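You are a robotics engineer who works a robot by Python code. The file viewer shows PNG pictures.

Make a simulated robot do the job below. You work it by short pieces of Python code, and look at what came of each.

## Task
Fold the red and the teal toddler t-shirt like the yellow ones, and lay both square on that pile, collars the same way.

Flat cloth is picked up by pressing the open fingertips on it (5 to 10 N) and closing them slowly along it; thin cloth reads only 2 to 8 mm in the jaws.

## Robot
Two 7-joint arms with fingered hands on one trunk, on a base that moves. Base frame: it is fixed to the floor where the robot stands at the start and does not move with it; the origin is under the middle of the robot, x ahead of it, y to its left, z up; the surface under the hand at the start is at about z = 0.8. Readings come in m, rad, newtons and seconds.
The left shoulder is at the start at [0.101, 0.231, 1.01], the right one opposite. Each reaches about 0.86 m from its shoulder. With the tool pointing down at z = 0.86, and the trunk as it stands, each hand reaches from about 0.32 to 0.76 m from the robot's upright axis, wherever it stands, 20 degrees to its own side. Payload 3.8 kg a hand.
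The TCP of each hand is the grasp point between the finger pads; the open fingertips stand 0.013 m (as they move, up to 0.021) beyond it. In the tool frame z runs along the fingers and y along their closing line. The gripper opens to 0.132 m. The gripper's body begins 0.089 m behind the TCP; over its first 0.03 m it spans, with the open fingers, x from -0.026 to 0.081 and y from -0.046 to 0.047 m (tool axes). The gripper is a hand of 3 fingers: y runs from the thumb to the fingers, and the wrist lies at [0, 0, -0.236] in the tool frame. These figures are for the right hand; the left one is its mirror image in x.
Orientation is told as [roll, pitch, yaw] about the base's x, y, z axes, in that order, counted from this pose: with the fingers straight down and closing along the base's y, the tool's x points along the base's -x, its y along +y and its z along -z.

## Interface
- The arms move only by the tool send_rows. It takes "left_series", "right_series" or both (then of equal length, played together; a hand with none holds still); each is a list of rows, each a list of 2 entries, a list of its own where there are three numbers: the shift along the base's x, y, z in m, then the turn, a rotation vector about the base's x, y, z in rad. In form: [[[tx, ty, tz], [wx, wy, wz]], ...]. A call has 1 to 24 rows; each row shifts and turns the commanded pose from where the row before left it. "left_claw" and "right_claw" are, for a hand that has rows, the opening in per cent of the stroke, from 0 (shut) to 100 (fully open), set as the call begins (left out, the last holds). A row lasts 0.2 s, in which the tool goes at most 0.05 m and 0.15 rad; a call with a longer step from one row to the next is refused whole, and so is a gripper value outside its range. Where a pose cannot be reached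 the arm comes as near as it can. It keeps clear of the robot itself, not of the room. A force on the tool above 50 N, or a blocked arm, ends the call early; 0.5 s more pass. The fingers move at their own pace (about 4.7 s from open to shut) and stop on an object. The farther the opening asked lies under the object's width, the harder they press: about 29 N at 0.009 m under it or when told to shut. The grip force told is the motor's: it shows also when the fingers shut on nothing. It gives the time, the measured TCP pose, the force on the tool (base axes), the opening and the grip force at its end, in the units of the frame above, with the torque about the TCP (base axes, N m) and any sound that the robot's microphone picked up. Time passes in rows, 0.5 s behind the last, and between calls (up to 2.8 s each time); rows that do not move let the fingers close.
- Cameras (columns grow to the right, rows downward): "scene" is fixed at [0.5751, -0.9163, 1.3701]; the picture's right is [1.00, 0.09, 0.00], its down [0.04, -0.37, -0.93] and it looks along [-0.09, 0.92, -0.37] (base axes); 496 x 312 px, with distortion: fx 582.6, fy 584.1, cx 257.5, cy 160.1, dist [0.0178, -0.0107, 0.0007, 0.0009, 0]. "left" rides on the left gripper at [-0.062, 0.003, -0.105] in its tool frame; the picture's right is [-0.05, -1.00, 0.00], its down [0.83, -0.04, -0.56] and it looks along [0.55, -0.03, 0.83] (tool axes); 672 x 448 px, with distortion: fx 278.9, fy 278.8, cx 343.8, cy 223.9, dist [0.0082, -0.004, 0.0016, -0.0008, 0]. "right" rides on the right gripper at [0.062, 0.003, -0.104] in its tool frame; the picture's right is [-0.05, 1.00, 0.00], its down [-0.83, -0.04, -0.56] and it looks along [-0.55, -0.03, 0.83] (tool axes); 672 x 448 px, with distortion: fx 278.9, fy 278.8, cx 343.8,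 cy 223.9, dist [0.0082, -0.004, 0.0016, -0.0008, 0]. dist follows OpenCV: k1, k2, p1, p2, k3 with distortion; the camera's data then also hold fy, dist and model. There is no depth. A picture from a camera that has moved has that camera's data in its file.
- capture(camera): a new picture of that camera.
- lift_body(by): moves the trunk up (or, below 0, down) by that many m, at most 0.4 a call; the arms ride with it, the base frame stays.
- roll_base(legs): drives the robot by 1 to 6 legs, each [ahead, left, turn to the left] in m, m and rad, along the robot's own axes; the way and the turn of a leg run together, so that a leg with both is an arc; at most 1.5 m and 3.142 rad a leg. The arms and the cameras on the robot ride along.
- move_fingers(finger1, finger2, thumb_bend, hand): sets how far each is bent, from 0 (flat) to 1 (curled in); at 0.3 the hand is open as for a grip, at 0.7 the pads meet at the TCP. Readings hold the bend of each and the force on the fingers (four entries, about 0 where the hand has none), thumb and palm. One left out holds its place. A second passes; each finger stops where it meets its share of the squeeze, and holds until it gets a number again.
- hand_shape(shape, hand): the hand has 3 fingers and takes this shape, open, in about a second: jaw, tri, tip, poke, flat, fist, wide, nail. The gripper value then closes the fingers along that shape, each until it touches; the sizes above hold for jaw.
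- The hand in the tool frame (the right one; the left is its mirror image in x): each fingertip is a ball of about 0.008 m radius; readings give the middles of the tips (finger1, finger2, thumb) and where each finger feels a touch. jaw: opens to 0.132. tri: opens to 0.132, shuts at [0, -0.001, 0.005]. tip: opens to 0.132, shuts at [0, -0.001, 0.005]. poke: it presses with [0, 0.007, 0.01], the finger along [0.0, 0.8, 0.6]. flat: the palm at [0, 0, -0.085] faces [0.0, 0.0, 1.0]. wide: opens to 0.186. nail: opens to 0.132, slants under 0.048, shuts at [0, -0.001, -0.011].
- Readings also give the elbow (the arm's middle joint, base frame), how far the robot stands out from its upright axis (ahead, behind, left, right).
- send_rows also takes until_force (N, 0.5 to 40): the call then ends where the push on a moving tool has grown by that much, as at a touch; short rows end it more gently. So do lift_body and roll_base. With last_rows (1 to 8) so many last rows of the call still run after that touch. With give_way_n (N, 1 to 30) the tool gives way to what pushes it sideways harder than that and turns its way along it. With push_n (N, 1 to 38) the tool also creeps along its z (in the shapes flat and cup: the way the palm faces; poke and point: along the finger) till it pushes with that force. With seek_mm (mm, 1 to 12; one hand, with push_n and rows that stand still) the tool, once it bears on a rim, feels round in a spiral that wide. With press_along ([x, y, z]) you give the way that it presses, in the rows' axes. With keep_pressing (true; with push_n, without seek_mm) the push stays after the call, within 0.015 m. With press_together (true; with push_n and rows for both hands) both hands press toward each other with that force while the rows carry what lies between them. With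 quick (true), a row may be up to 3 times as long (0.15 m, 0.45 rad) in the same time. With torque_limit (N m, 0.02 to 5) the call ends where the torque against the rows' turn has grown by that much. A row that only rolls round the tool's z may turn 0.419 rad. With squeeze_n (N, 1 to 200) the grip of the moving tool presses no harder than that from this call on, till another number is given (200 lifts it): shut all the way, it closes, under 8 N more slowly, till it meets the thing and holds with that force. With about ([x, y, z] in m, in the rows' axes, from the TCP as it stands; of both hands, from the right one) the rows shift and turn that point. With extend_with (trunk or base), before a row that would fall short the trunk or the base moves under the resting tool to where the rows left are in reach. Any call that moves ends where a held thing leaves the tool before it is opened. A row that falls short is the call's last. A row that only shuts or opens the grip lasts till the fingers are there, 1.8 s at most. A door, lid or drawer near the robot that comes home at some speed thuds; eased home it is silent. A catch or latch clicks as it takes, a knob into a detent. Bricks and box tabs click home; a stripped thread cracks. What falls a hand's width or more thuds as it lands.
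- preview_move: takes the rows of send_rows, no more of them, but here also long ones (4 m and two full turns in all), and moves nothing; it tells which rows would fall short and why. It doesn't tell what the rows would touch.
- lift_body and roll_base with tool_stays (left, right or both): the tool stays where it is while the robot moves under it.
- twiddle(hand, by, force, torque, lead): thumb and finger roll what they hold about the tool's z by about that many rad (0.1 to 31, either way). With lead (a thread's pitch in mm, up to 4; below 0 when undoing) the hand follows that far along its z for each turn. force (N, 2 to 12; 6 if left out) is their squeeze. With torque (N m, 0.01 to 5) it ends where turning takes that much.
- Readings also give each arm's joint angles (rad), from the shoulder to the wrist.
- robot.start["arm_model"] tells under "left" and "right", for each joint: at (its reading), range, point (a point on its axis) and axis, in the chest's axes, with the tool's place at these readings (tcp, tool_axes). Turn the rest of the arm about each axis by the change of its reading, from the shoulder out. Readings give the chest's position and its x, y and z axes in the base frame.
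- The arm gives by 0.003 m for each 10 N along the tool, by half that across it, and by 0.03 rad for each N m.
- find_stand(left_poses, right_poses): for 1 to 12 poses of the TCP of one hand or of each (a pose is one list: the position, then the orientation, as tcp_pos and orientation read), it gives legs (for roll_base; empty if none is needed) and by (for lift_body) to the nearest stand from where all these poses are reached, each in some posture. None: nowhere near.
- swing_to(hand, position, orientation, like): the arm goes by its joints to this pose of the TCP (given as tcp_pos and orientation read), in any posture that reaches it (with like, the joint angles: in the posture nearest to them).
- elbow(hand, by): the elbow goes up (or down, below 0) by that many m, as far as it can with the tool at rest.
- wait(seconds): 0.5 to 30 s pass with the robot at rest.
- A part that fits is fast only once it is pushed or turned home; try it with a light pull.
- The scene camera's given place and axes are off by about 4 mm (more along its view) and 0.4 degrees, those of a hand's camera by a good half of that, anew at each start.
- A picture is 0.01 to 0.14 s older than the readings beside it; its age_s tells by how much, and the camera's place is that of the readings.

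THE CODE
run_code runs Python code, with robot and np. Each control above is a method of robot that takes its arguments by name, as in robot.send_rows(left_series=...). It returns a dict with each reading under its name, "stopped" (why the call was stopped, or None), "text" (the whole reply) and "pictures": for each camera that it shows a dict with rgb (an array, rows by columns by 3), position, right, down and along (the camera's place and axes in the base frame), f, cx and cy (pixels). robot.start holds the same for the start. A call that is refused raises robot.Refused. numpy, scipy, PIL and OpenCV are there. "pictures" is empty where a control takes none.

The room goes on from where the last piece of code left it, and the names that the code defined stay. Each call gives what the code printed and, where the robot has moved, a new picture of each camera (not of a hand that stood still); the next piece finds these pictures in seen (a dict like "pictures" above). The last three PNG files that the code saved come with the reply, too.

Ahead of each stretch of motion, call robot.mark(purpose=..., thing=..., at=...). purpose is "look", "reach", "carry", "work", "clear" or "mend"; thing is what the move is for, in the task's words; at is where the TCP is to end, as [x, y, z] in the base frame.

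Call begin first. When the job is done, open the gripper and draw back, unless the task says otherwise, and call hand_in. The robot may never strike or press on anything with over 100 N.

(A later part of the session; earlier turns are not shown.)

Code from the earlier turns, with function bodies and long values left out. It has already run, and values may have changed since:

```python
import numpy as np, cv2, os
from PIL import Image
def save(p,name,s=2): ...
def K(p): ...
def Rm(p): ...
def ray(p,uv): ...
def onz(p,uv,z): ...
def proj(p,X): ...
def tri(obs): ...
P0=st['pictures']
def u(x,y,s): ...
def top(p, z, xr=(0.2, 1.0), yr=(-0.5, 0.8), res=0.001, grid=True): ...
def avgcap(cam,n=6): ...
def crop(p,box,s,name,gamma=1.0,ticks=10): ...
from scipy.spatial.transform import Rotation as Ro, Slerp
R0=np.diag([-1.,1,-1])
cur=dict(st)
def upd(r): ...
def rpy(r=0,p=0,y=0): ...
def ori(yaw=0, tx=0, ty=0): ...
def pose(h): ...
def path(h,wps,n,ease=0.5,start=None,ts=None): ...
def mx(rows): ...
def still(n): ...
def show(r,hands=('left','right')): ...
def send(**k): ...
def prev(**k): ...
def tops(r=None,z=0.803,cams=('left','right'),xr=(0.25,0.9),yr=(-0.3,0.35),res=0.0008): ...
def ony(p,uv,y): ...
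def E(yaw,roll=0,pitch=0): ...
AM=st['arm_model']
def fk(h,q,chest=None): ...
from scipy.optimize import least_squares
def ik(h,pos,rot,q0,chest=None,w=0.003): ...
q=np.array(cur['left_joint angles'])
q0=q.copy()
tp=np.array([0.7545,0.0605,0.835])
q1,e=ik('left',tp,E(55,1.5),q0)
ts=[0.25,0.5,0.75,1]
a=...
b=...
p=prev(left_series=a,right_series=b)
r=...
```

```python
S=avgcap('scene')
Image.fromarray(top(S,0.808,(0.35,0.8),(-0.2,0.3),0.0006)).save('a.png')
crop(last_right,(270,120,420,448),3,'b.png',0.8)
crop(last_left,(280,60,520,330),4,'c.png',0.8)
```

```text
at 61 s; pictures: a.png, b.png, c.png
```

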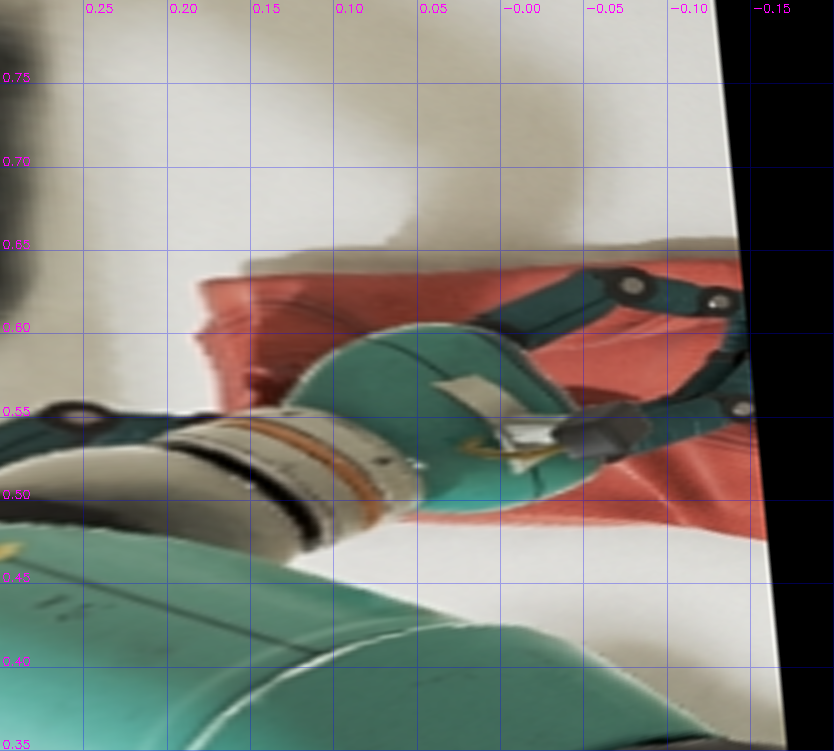

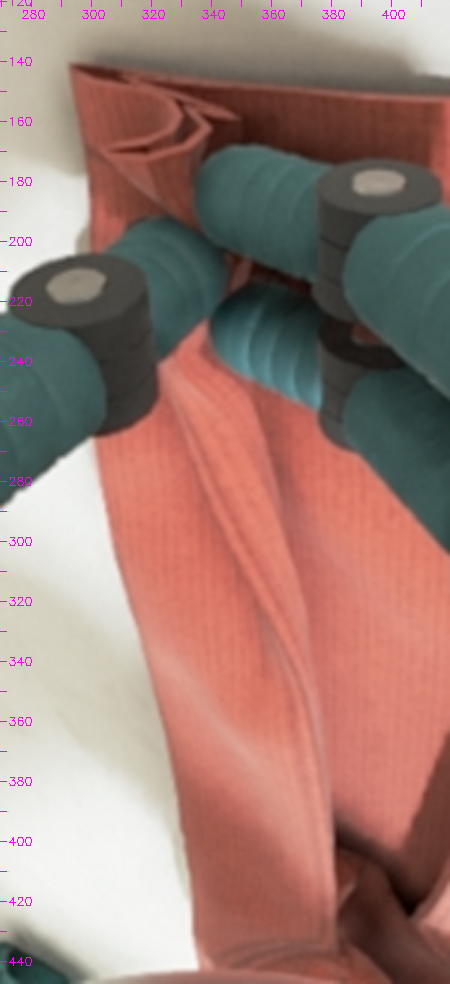

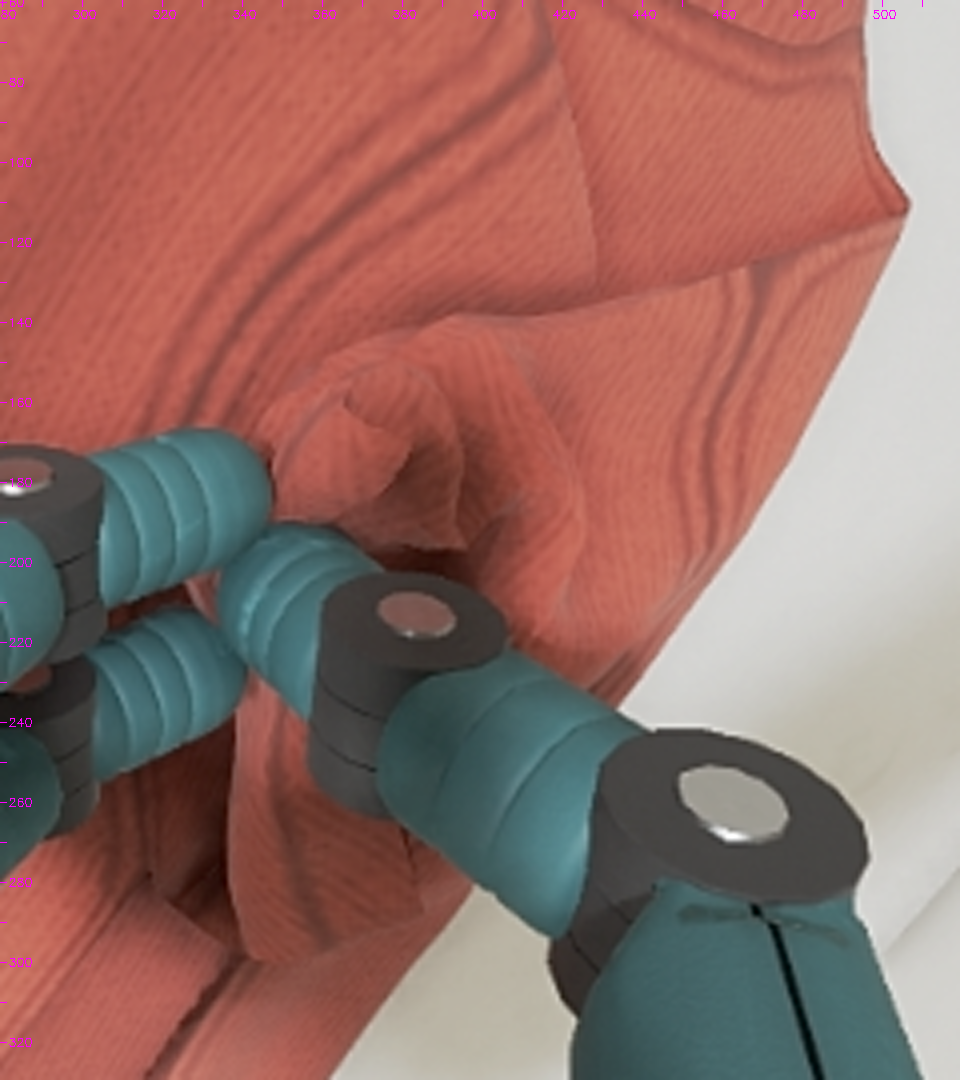

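```python
b=path('right',[([0.584,-0.181,0.827],E(90,-28))],3)
r=send(right_series=b)
robot.mark(purpose='clear',thing='red t-shirt, far side',at=[0.50,0.10,0.90])
a=path('left',[([0.519,0.064,0.836],E(120,-14)),([0.487,0.052,0.833],E(118,0)),([0.475,0.055,0.85],E(112,0)),([0.50,0.10,0.91],E(95,0))],18,ts=[0.25,0.58,0.7,1],ease=0.1)
b=path('right',[([0.571,-0.181,0.827],E(90,-10)),([0.547,-0.181,0.828],E(90,6)),([0.54,-0.181,0.845],E(90,4)),([0.545,-0.185,0.90],E(90,0))],18,ts=[0.25,0.58,0.7,1],ease=0.1)
print(mx(a),mx(b));p=prev(left_series=a,right_series=b)
if 'every row' in p['text']:
    r=send(left_series=a,right_series=b,left_claw=20,right_claw=20,squeeze_n=200)
    tops(z=0.808)
```

```text
t 61.7 stopped None
left pos [0.531, 0.0692, 0.838] ori [-26.0, -0.1, 119.6] F [0.1, 0.2, 0.3] w 0.0 g 11.7 ff [0.1, 0.0, 0.0, 0.0, 0.0, 0.0]
right pos [0.5839, -0.1815, 0.8267] ori [-28.2, 0.0, 90.0] F [0.5, -3.3, 1.4] w 0.0 g 12.3 ff [0.1, 0.0, 0.0, 0.1, 0.0, 0.1]
(np.float64(0.019), np.float64(0.056)) (np.float64(0.0108), np.float64(0.07))
every row is in reach
left fingertips at the last pose, as now bent (base frame): [[0.495, 0.111, 0.904], [0.496, 0.087, 0.904], [0.507, 0.1, 0.905]]
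right fingertips at the last pose, as now bent (base frame): [[0.54, -0.197, 0.895], [0.539, -0.173, 0.894], [0.552, -0.185, 0.895]]
t 65.8 stopped None
left pos [0.4997, 0.0998, 0.9102] ori [-0.1, -0.1, 95.0] F [0.0, 0.0, -0.3] w 0.0266 g 0.1 ff [0.0, 0.1, 0.1, 0.0, 0.0, 0.1]
right pos [0.5452, -0.185, 0.9008] ori [0.1, -0.1, 89.9] F [0.0, 0.1, -0.2] w 0.0274 g 0.1 ff [0.0, 0.1, 0.0, 0.1, 0.0, 0.1]
at 66 s; pictures: scene, right, left, top_left.png, top_right.png
```

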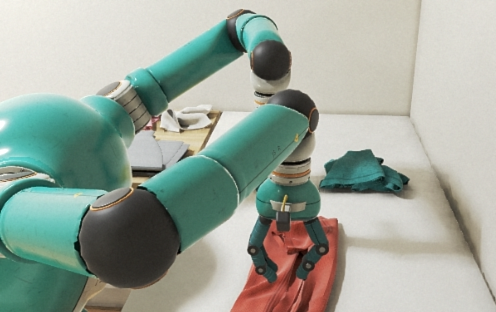

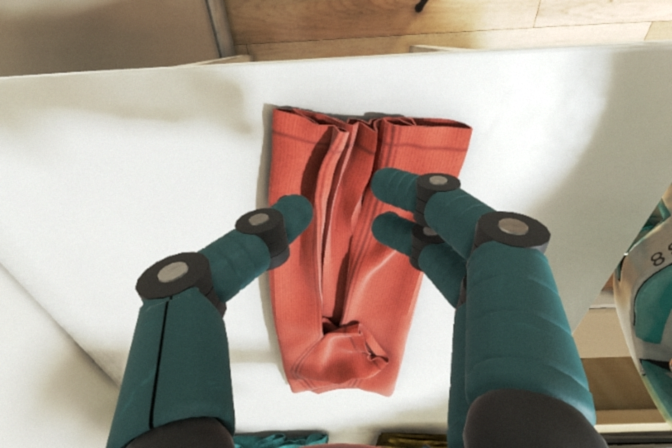

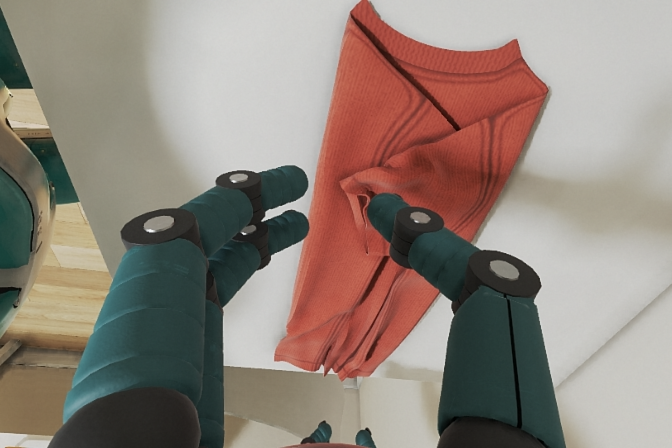

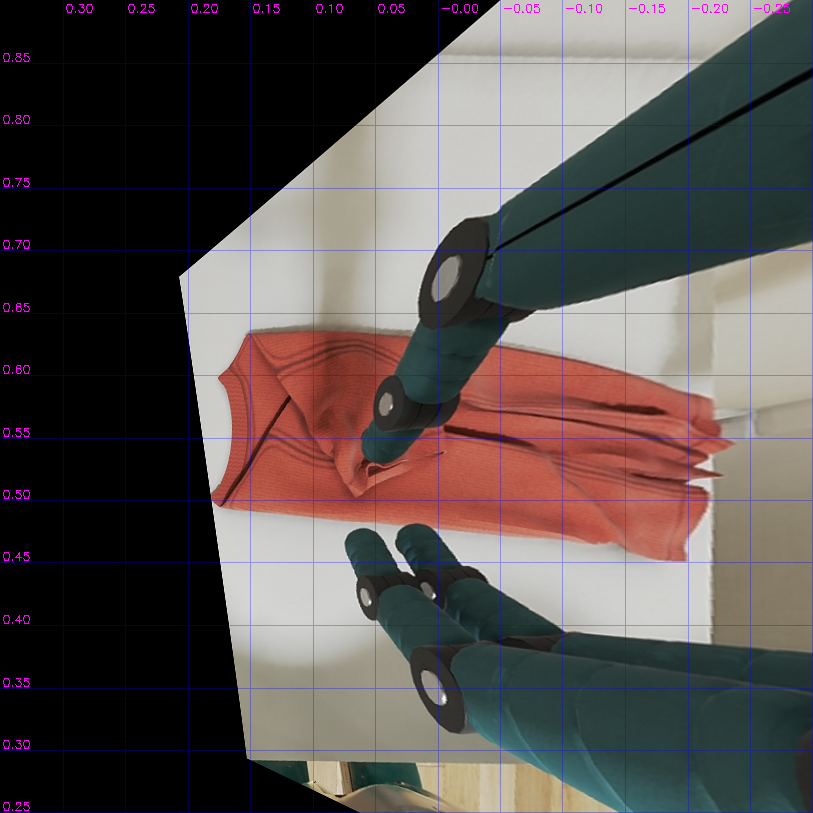

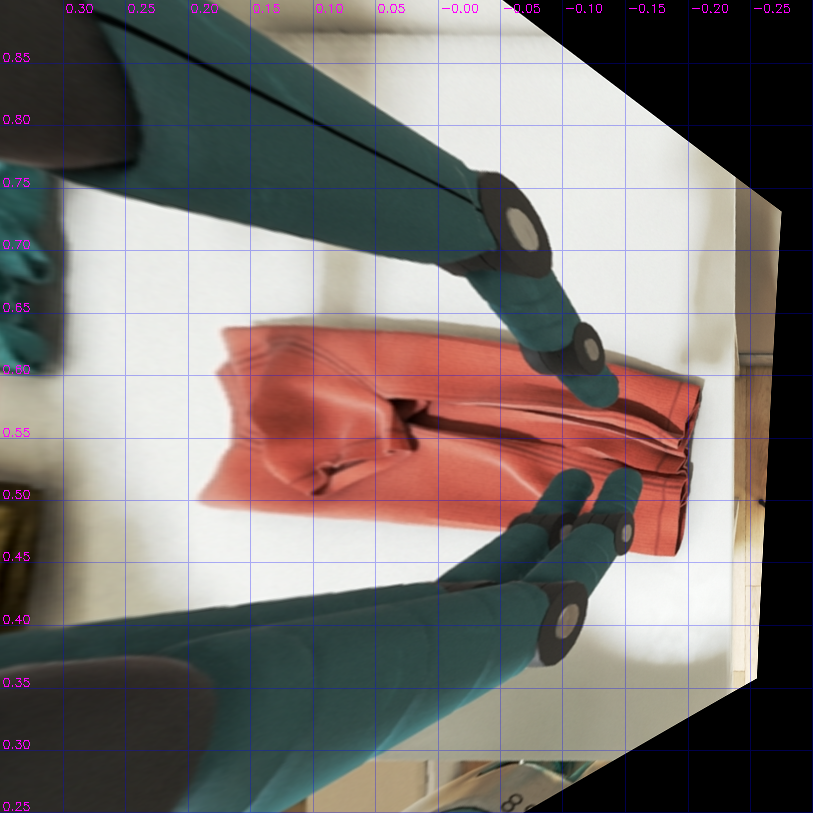

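```python
def tf(th,fi,z,roll=0):
    """TCP pose and claw % from wanted thumb and finger-pair places (xy)"""
    th=np.array(th,float);fi=np.array(fi,float);d=fi-th
    yaw=np.degrees(np.arctan2(d[1],d[0]))-90
    yaw=(yaw+180)%360-180
    return np.r_[(th+fi)/2,z],E(yaw,roll),(np.linalg.norm(d)-0.0165)/0.132*100
robot.mark(purpose='mend',thing='red t-shirt, widen the strip to the pile\'s width',at=[0.549,0.137,0.816])
pl,ol,cl=tf((0.585,0.148),(0.513,0.124),0.821,3)
pr,orr,cr=tf((0.577,-0.181),(0.487,-0.170),0.824,1)
print(pl,cl,pr,cr)
a=path('left',[(pl+[0,0,0.04],ol),(pl,ol)],10);b=path('right',[(pr+[0,0,0.04],orr),(pr,orr)],10)
r=send(left_series=a,right_series=b,left_claw=cl,right_claw=cr)
r=send(left_series=still(5),right_series=still(5),push_n=4)
print(r['left_moment'],r['right_moment'])
```

```text
[0.549 0.136 0.821] 44.99595745760686 [ 0.532  -0.1755  0.824 ] 56.189189651814594
t 68.1 stopped None
left pos [0.5489, 0.1359, 0.8207] ori [3.4, -0.4, 108.7] F [-0.2, 0.1, 0.3] w 0.059 g 0.0 ff [0.1, 0.1, 0.1, 0.0, 0.0, 0.1]
right pos [0.532, -0.1753, 0.8235] ori [0.9, 0.1, 83.1] F [0.1, 0.3, 0.2] w 0.0734 g 0.1 ff [0.0, 0.1, 0.1, 0.0, 0.0, 0.0]
t 69.5 stopped None
left pos [0.549, 0.1359, 0.8164] ori [3.1, -0.3, 108.7] F [-0.3, 0.7, 4.3] w 0.0594 g 0.1 ff [0.0, 0.0, 0.0, 0.0, 0.0, 0.0]
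right pos [0.5319, -0.1753, 0.8191] ori [0.9, 0.1, 83.1] F [0.3, 0.3, 4.3] w 0.0734 g 0.1 ff [0.0, 0.1, 0.0, 0.0, 0.1, 0.0]
[0.04, -0.11, 0.02] [-0.08, 0.03, 0.01]
at 70 s; pictures: scene, right, left
```

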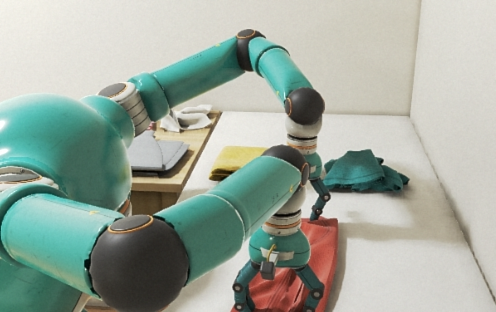

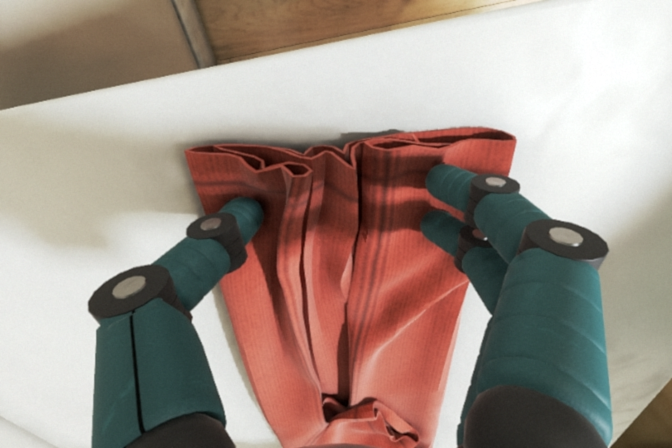

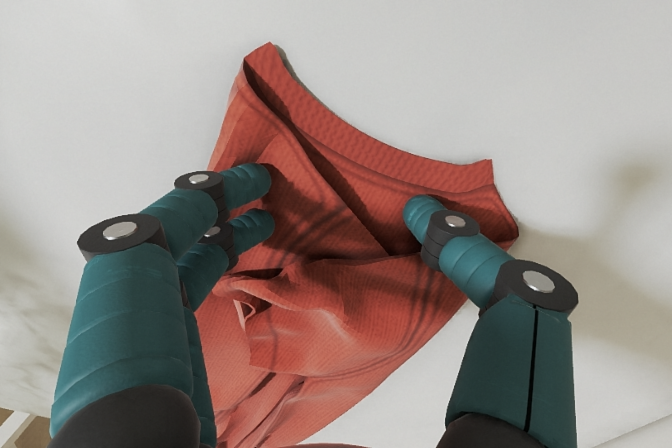

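```python
pl,ol,cl=tf((0.585,0.148),(0.475,0.127),0.8160,2.0)
pr,orr,cr=tf((0.613,-0.180),(0.493,-0.171),0.8188,0.9)
print(cl,cr)
a=path('left',[(pl,ol)],7,ease=0);b=path('right',[(pr,orr)],6,ease=0)+still(1)
r=send(left_series=a,right_series=b,left_claw=cl,right_claw=cr)
print(r['left_moment'],r['right_moment'])
tops(z=0.806)
```

```text
72.33833813788529 78.66441418241627
t 71.4 stopped None
left pos [0.5298, 0.1374, 0.815] ori [1.5, 0.2, 100.6] F [1.1, 0.4, 2.9] w 0.0961 g 0.1 ff [0.0, 0.1, 0.1, 0.0, 0.0, 0.0]
right pos [0.5522, -0.1752, 0.819] ori [1.3, 0.0, 85.5] F [-0.7, 0.3, 2.6] w 0.0508 g 5.0 ff [0.1, 0.0, 0.0, 0.0, 0.0, 0.0]
[0.03, -0.14, 0.02] [-0.04, 0.12, 0.01]
at 72 s; pictures: scene, right, left, top_left.png, top_right.png
```

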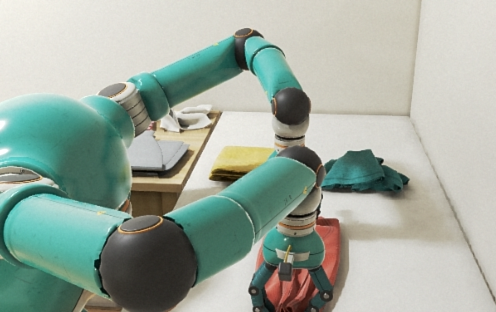

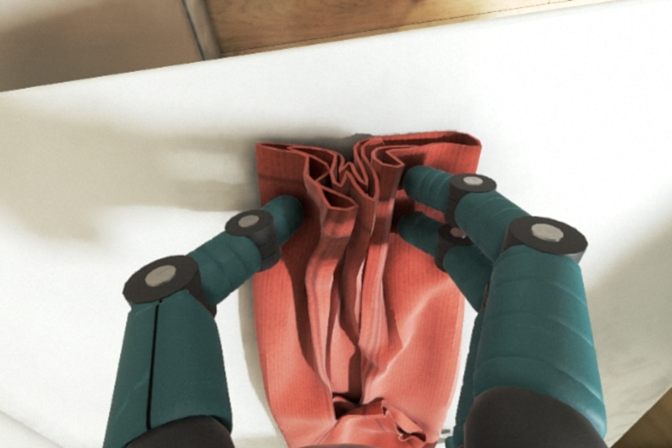

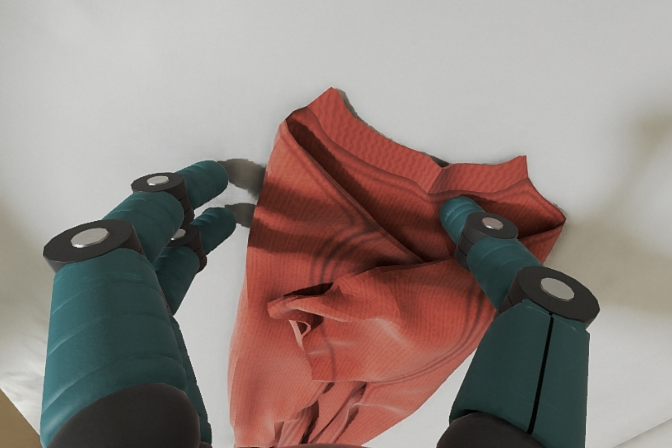

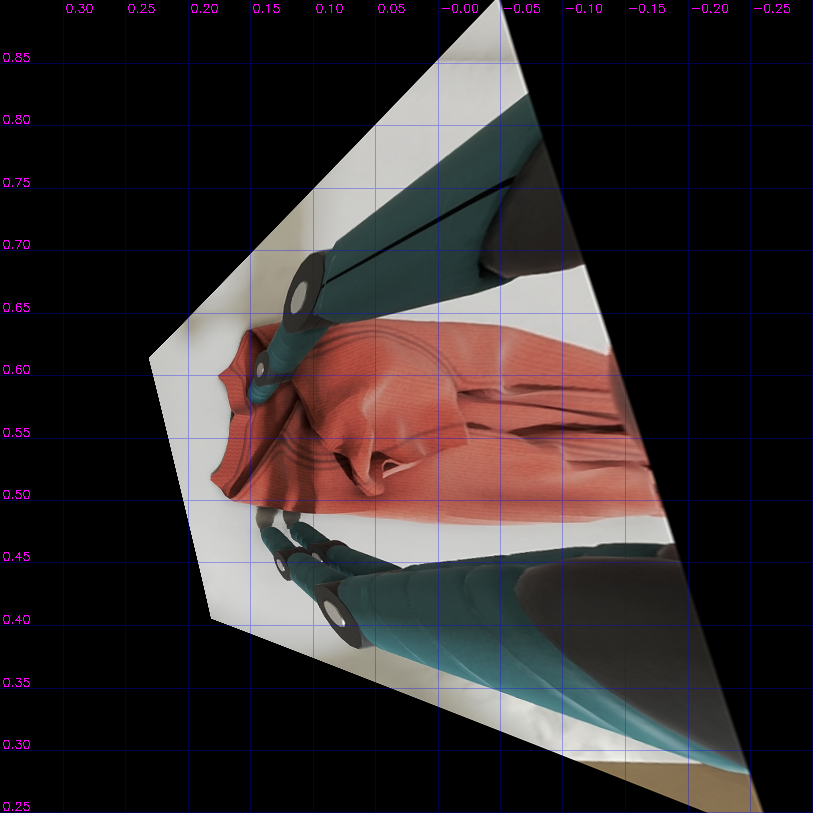

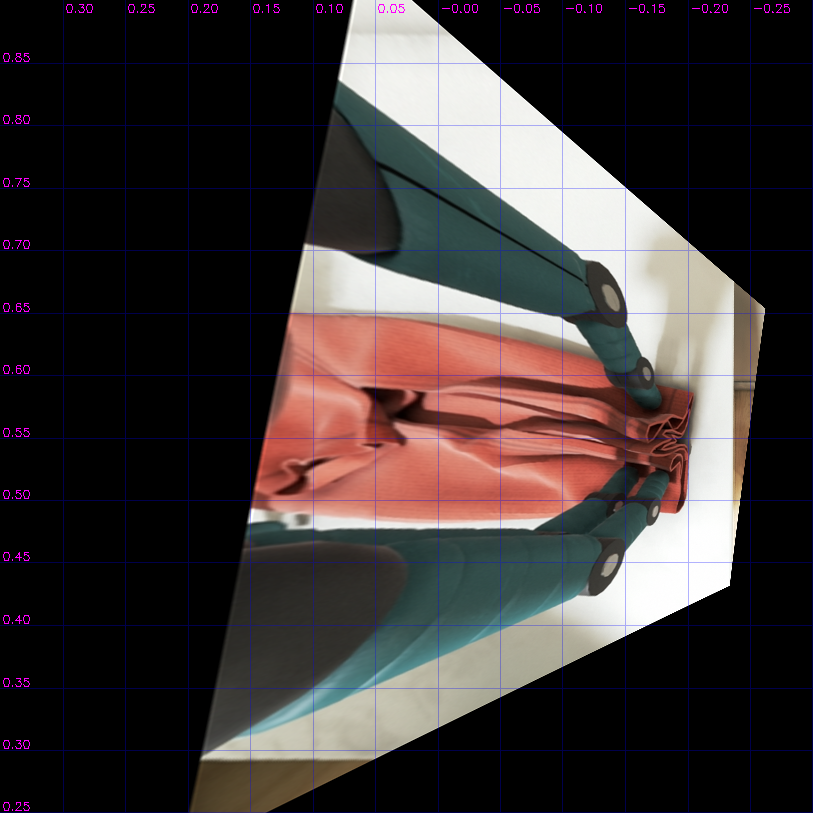

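```python
print(r['text'])
tops(z=0.806)
```

```text
clock: 71.4
left_tcp_pos: [0.5298, 0.1374, 0.815]
left_orientation: [0.026, 0.004, 1.756]
left_wrist_force: [1.1, 0.4, 2.9]
left_moment: [0.03, -0.14, 0.02]
left_width: 0.0961
left_grip_force: 0.1
left_shape: jaw
left_bend: [0.41, 0.41, 0.41]
left_finger forces: [0.0, 0.1, 0.1, 0.0, 0.0, 0.0]
left_fingertips: [[-0.0113, 0.0556, 0.0053], [0.0123, 0.0564, 0.0056], [0.0, -0.0569, 0.0046]]
left_joint angles: [2.365, 1.213, -1.634, 2.046, -1.285, 1.372, 1.47]
left_elbow: [0.4272, 0.4131, 1.103]
right_tcp_pos: [0.5522, -0.1752, 0.819]
right_orientation: [0.023, 0.0, 1.492]
right_wrist_force: [-0.7, 0.3, 2.6]
right_moment: [-0.04, 0.12, 0.01]
right_width: 0.0508
right_grip_force: 5.0
right_shape: jaw
right_bend: [0.52, 0.53, 0.57]
right_finger forces: [0.1, 0.0, 0.0, 0.0, 0.0, 0.0]
right_fingertips: [[0.0115, 0.0381, 0.0049], [-0.0117, 0.0367, 0.0047], [0.0, -0.028, 0.0028]]
right_joint angles: [2.145, 1.281, -1.374, 1.986, 1.785, -1.534, -1.88]
right_elbow: [0.419, -0.4401, 1.0629]
left joints allow a turn about the tool's z of: [4.538, -1.571]
right joints allow a turn about the tool's z of: [4.887, -1.047]
trunk travel left (down, up): [-0.292, 0.19]
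robot x, y, heading: [0.0752, 0.0031, 0.001]
stands out: [0.55, 0.29, 0.48, 0.5]
chest position: [0.13, 0.0001, 0.9943]
chest axes: [[0.8389, 0.0, -0.5443], [0.0, 1.0, -0.0001], [0.5443, 0.0, 0.8389]]
at 72 s; pictures: top_left.png, top_right.png
```

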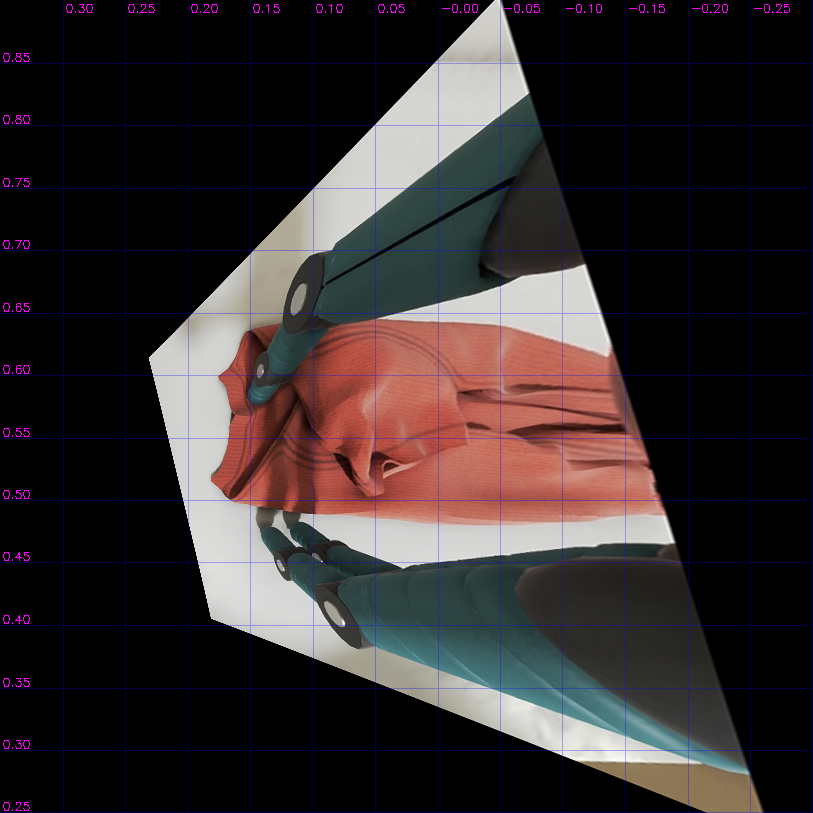

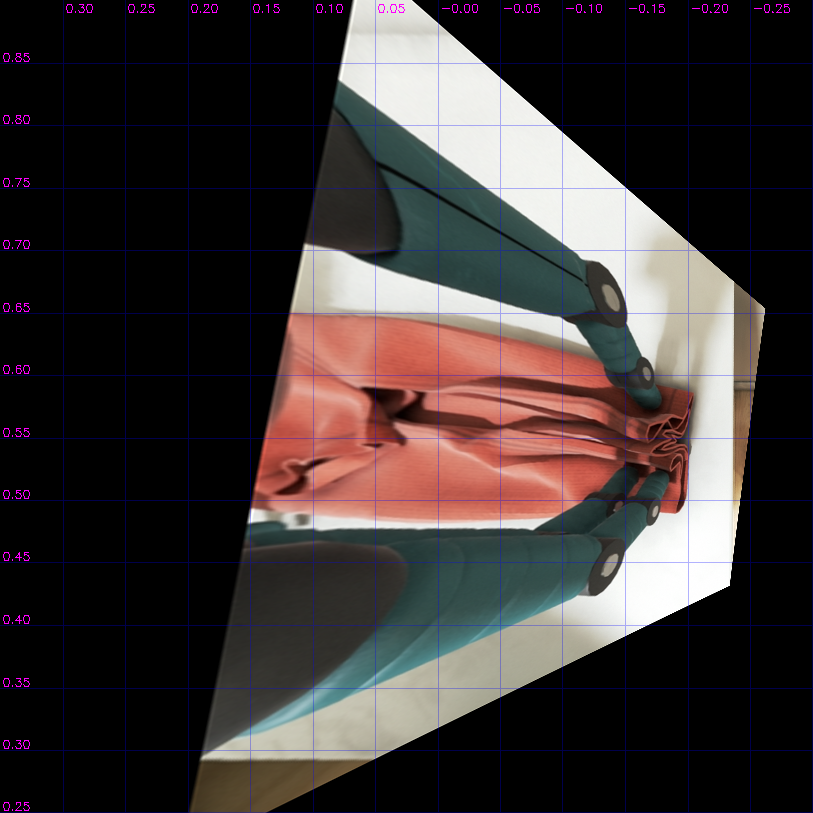

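```python
r=upd(robot.move_fingers(hand='right',finger1=0.385,finger2=0.385,thumb_bend=0.38));show(r);print(r['right_fingertips'],r['right_bend'],r['right_moment'])
tops(z=0.806)
```

```text
t 72.9 stopped None
left pos [0.5298, 0.1373, 0.8152] ori [1.5, 0.2, 100.6] F [0.6, 0.1, 2.9] w 0.095 g 0.1 ff [0.1, 0.0, 0.0, 0.0, 0.0, 0.0]
right pos [0.5523, -0.1754, 0.8185] ori [0.9, 0.0, 85.5] F [0.0, 0.3, 2.7] w 0.1076 g 0.1 ff [0.0, 0.1, 0.0, 0.0, 0.0, 0.1]
[[0.012, 0.0612, 0.0048], [-0.0119, 0.0604, 0.0057], [-0.0002, -0.0605, 0.0046]] [0.38, 0.38, 0.39] [-0.07, -0.03, 0.02]
at 73 s; pictures: scene, right, top_left.png, top_right.png
```

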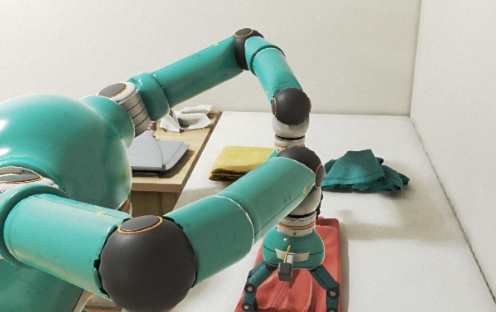

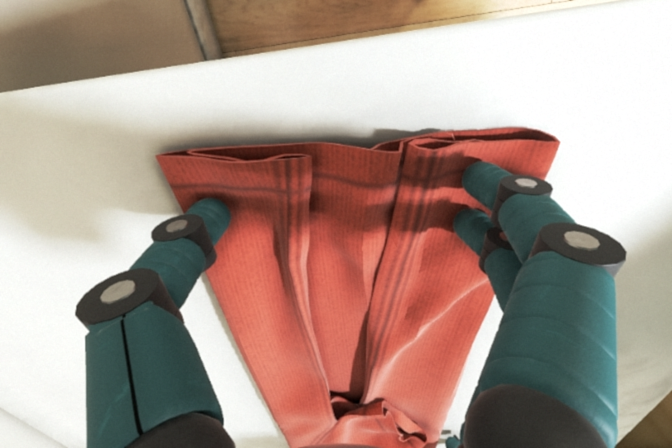

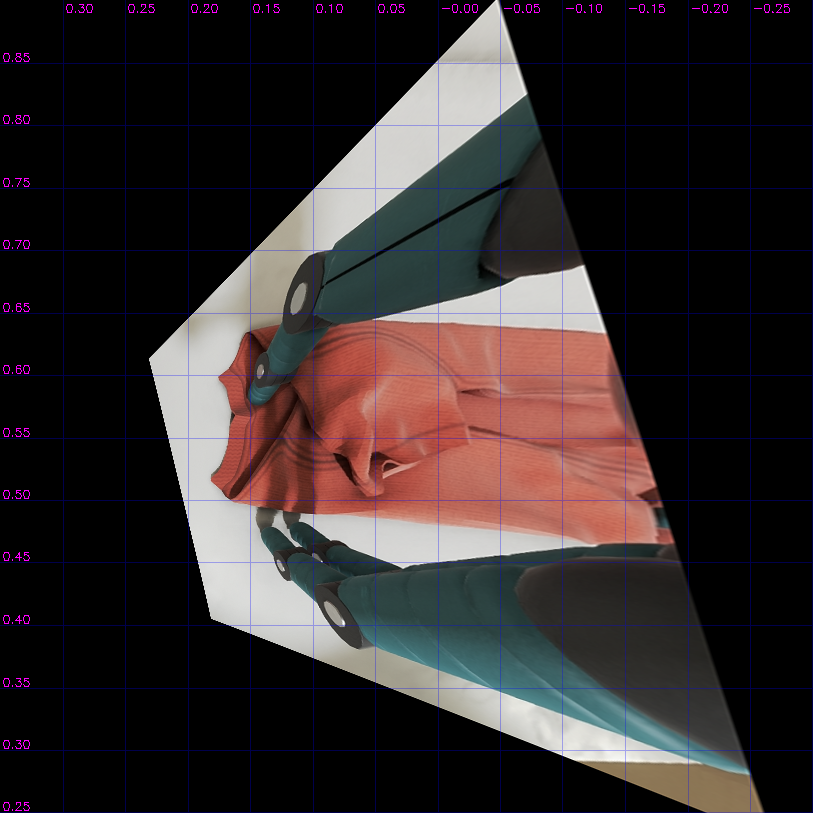

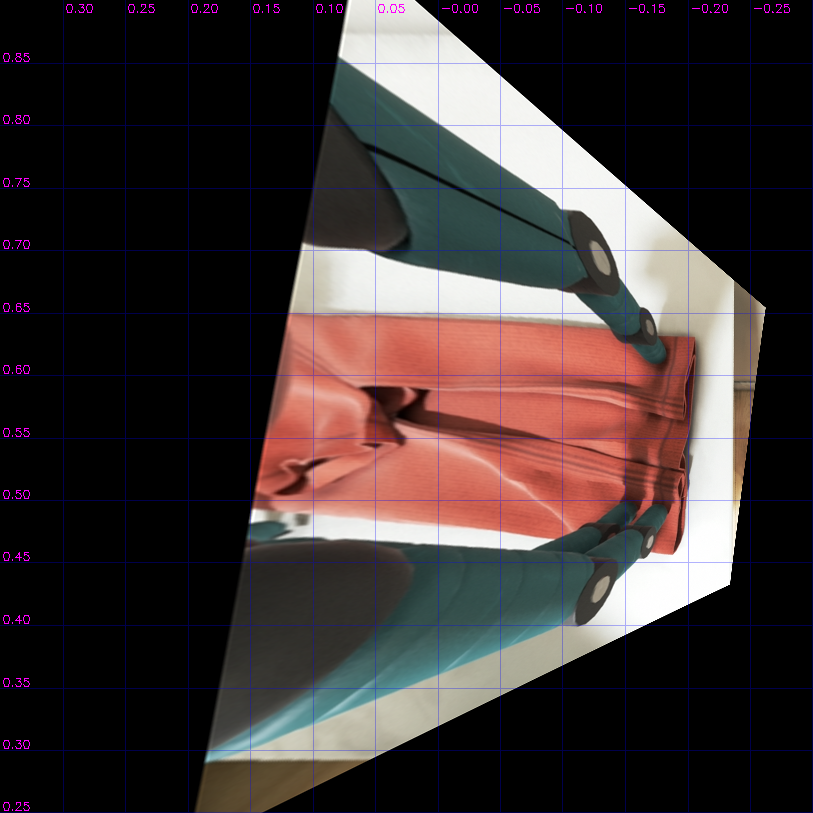

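```python
robot.mark(purpose='mend',thing='red t-shirt, ruck at the neck',at=[0.549,0.143,0.816])
pl,ol,cl=tf((0.587,0.148),(0.514,0.135),0.820,0.3)
p0,o0=pose('left')
a=path('left',[(p0+[0.002,0,0.022],o0),(pl+[0,0,0.018],ol),(pl,ol)],10,ts=[0.25,0.75,1],ease=0.1)
r=send(left_series=path('left',[(p0+[0.0,0,0.02],o0)],2))
r=send(left_series=path('left',[(pl+[0,0,0.016],ol),(pl,ol)],8,ts=[0.7,1]),left_claw=cl)
r=send(left_series=still(4),push_n=4);print(r['left_moment'],r['left_bend'],r['left_fingertips'])
```

```text
t 73.6 stopped None
left pos [0.53, 0.1377, 0.834] ori [1.8, 0.1, 100.7] F [0.4, -0.1, 0.1] w 0.0954 g 0.1 ff [0.0, 0.0, 0.0, 0.0, 0.0, 0.1]
right pos [0.5524, -0.1754, 0.8185] ori [0.9, 0.0, 85.5] F [0.0, 0.3, 2.8] w 0.1076 g 0.1 ff [0.0, 0.1, 0.0, 0.0, 0.0, 0.0]
t 75.5 stopped None
left pos [0.5497, 0.1413, 0.8195] ori [0.5, 0.2, 100.1] F [0.2, 0.0, 0.7] w 0.0572 g 0.0 ff [0.1, 0.0, 0.0, 0.0, 0.0, 0.1]
right pos [0.5524, -0.1754, 0.8185] ori [0.9, 0.0, 85.5] F [-0.2, 0.3, 2.7] w 0.1076 g 0.0 ff [0.0, 0.0, 0.0, 0.0, 0.0, 0.0]
t 76.6 stopped None
left pos [0.5497, 0.1412, 0.8169] ori [0.5, 0.2, 100.1] F [0.5, 0.5, 3.2] w 0.0569 g 0.1 ff [0.0, 0.1, 0.0, 0.0, 0.0, 0.0]
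right pos [0.5524, -0.1754, 0.8185] ori [0.9, 0.0, 85.5] F [0.1, 0.3, 2.8] w 0.1076 g 0.1 ff [0.1, 0.0, 0.1, 0.1, 0.0, 0.0]
[-0.04, 0.12, -0.01] [0.53, 0.53, 0.53] [[-0.0121, 0.0365, 0.0048], [0.0119, 0.0361, 0.0048], [0.0002, -0.0372, 0.0039]]
at 77 s; pictures: scene, left
```

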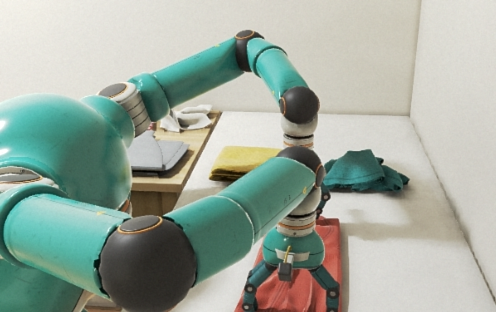

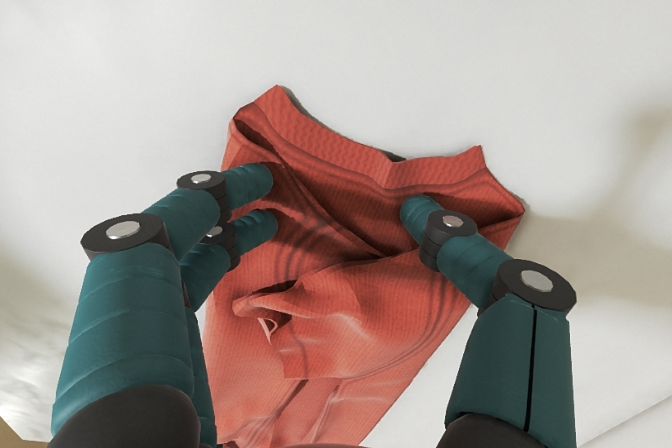

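```python
p0,o0=pose('left')
r=send(left_series=path('left',[(p0,E(100.1,1.8))],1)+still(3),push_n=5);print(r['left_moment'])
r=upd(robot.move_fingers(hand='left',finger1=0.34,finger2=0.34));show(r);print(r['left_fingertips'],r['left_bend'],r['left_moment'])
tops(z=0.806)
```

```text
t 77.7 stopped None
left pos [0.5506, 0.1412, 0.8158] ori [1.9, 0.0, 100.2] F [0.1, 0.2, 4.5] w 0.0576 g 0.1 ff [0.1, 0.0, 0.1, 0.0, 0.1, 0.1]
right pos [0.5523, -0.1755, 0.8185] ori [0.9, 0.0, 85.5] F [0.0, 0.4, 2.7] w 0.1076 g 0.1 ff [0.0, 0.0, 0.1, 0.1, 0.1, 0.0]
[0.02, 0.06, 0.0]
t 79.0 stopped None
left pos [0.5509, 0.1412, 0.8161] ori [1.5, 0.0, 100.2] F [0.4, 0.1, 4.6] w 0.0911 g 0.0 ff [0.0, 0.0, 0.0, 0.0, 0.0, 0.0]
right pos [0.5523, -0.1755, 0.8185] ori [0.9, 0.0, 85.5] F [0.0, 0.4, 2.7] w 0.1076 g 0.0 ff [0.1, 0.1, 0.1, 0.0, 0.1, 0.0]
[[-0.0125, 0.0671, 0.0056], [0.0116, 0.0676, 0.0054], [-0.0001, -0.0381, 0.0056]] [0.34, 0.34, 0.45] [0.04, -0.16, 0.01]
at 79 s; pictures: scene, left, top_left.png, top_right.png
```

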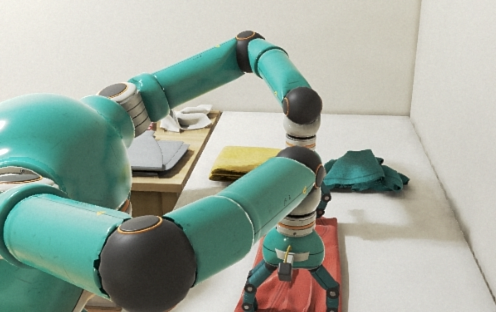

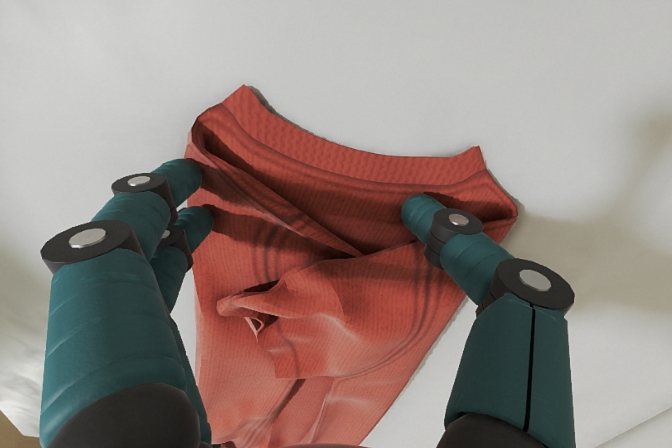

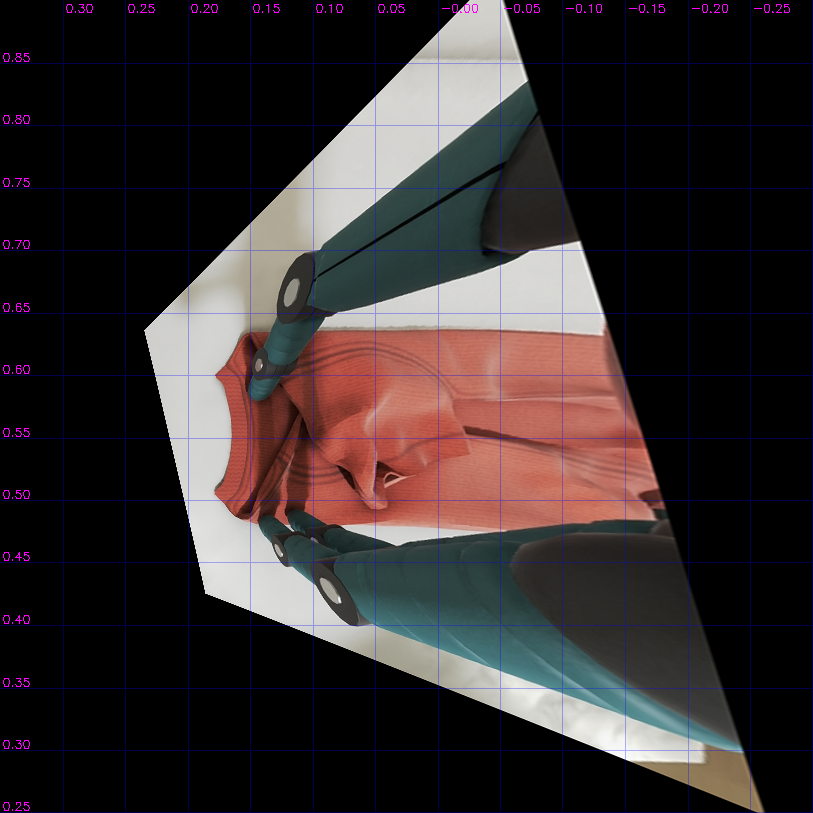

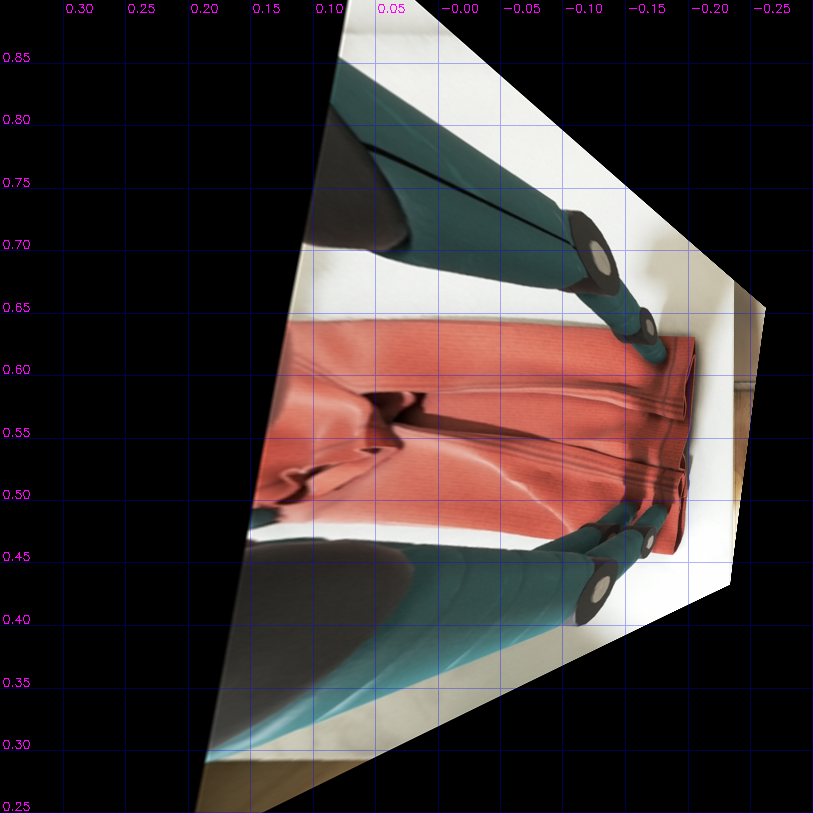

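```python
def chk(h,poses,chest=None,q=None):
    q=np.array(cur[h+'_joint angles']) if q is None else q; out=[]
    for p,o in poses:
        q,e=ik(h,np.array(p,float),o,q,chest); t,R,pts=fk(h,q,chest)
        print(h,np.round(p,3),'q',q.round(2),'err %.4f'%e,'sw %.3f'%np.linalg.norm(pts[5]-pts[1]),'elbow',pts[3].round(2)); out.append(pts)
    return out
gl=([0.603,-0.197,0.818],E(-4,4,0)); gr=([0.484,-0.184,0.82],E(-4,4,0))
pl,_=pose('left');pr,_=pose('right')
lw=[(pl+[0,0,0.04],None),([0.60,-0.12,0.875],E(20,2)),(np.array(gl[0])+[0,0,0.03],gl[1]),gl]
rw=[(pr+[0,0,0.04],None),([0.49,-0.184,0.865],E(20,2)),(np.array(gr[0])+[0,0,0.03],gr[1]),gr]
a=path('left',lw,24,ts=[0.12,0.7,0.9,1]);b=path('right',rw,24,ts=[0.12,0.7,0.9,1]);print(mx(a),mx(b))
prev(left_series=a,right_series=b)
o1=chk('left',lw[1:]);o2=chk('right',rw[1:])
def segd(a0,a1,b0,b1):
    s=np.linspace(0,1,30)[:,None];A=a0+(a1-a0)*s;B=b0+(b1-b0)*s
    return np.min(np.linalg.norm(A[:,None]-B[None],axis=2))
print(segd(o1[-1][3],o1[-1][5],o2[-1][3],o2[-1][5]))
```

```text
(np.float64(0.0327), np.float64(0.129)) (np.float64(0.0118), np.float64(0.105))
every row is in reach
left fingertips at the last pose, as now bent (base frame): [[0.619, -0.131, 0.816], [0.595, -0.129, 0.816], [0.599, -0.235, 0.808]]
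right fingertips at the last pose, as now bent (base frame): [[0.476, -0.122, 0.818], [0.5, -0.125, 0.818], [0.48, -0.245, 0.811]]
left [ 0.6   -0.12   0.875] q [ 2.45  0.34 -1.46  1.04 -1.25  1.64  0.  ] err 0.0002 sw 0.568 elbow [0.47 0.14 1.09]
left [ 0.603 -0.197  0.848] q [ 2.48 -0.1  -1.49  0.36 -1.3   1.69 -0.66] err 0.0005 sw 0.621 elbow [0.41 0.02 1.05]
left [ 0.603 -0.197  0.818] q [ 2.43 -0.09 -1.51  0.43 -1.31  1.64 -0.62] err 0.0000 sw 0.618 elbow [0.42 0.03 1.04]
right [ 0.49  -0.184  0.865] q [ 2.3   1.44 -1.39  2.21  1.93 -1.52 -0.65] err 0.0001 sw 0.333 elbow [ 0.38 -0.47  1.1 ]
right [ 0.484 -0.184  0.85 ] q [ 2.29  1.48 -1.43  2.26  1.9  -1.44 -0.23] err 0.0000 sw 0.319 elbow [ 0.37 -0.48  1.09]
right [ 0.484 -0.184  0.82 ] q [ 2.23  1.47 -1.46  2.29  1.82 -1.38 -0.21] err 0.0000 sw 0.312 elbow [ 0.37 -0.48  1.08]
0.08785579038845256
at 79 s; pictures: scene
```

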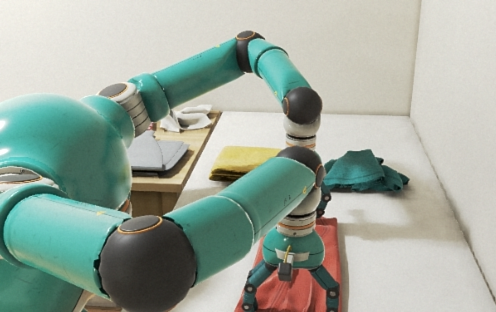

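```python
R_=avgcap('right',4)
crop(R_,(0,0,672,140),2,'a.png',0.7)
Image.fromarray(top(P0['left'],0.0,(-1.2,0.3),(-1.3,0.8),0.002)).save('b.png')
Image.fromarray(top(R_,0.0,(-0.3,1.0),(-1.0,0.0),0.0015)).save('c.png')
```

```text
at 79 s; pictures: a.png, b.png, c.png
```

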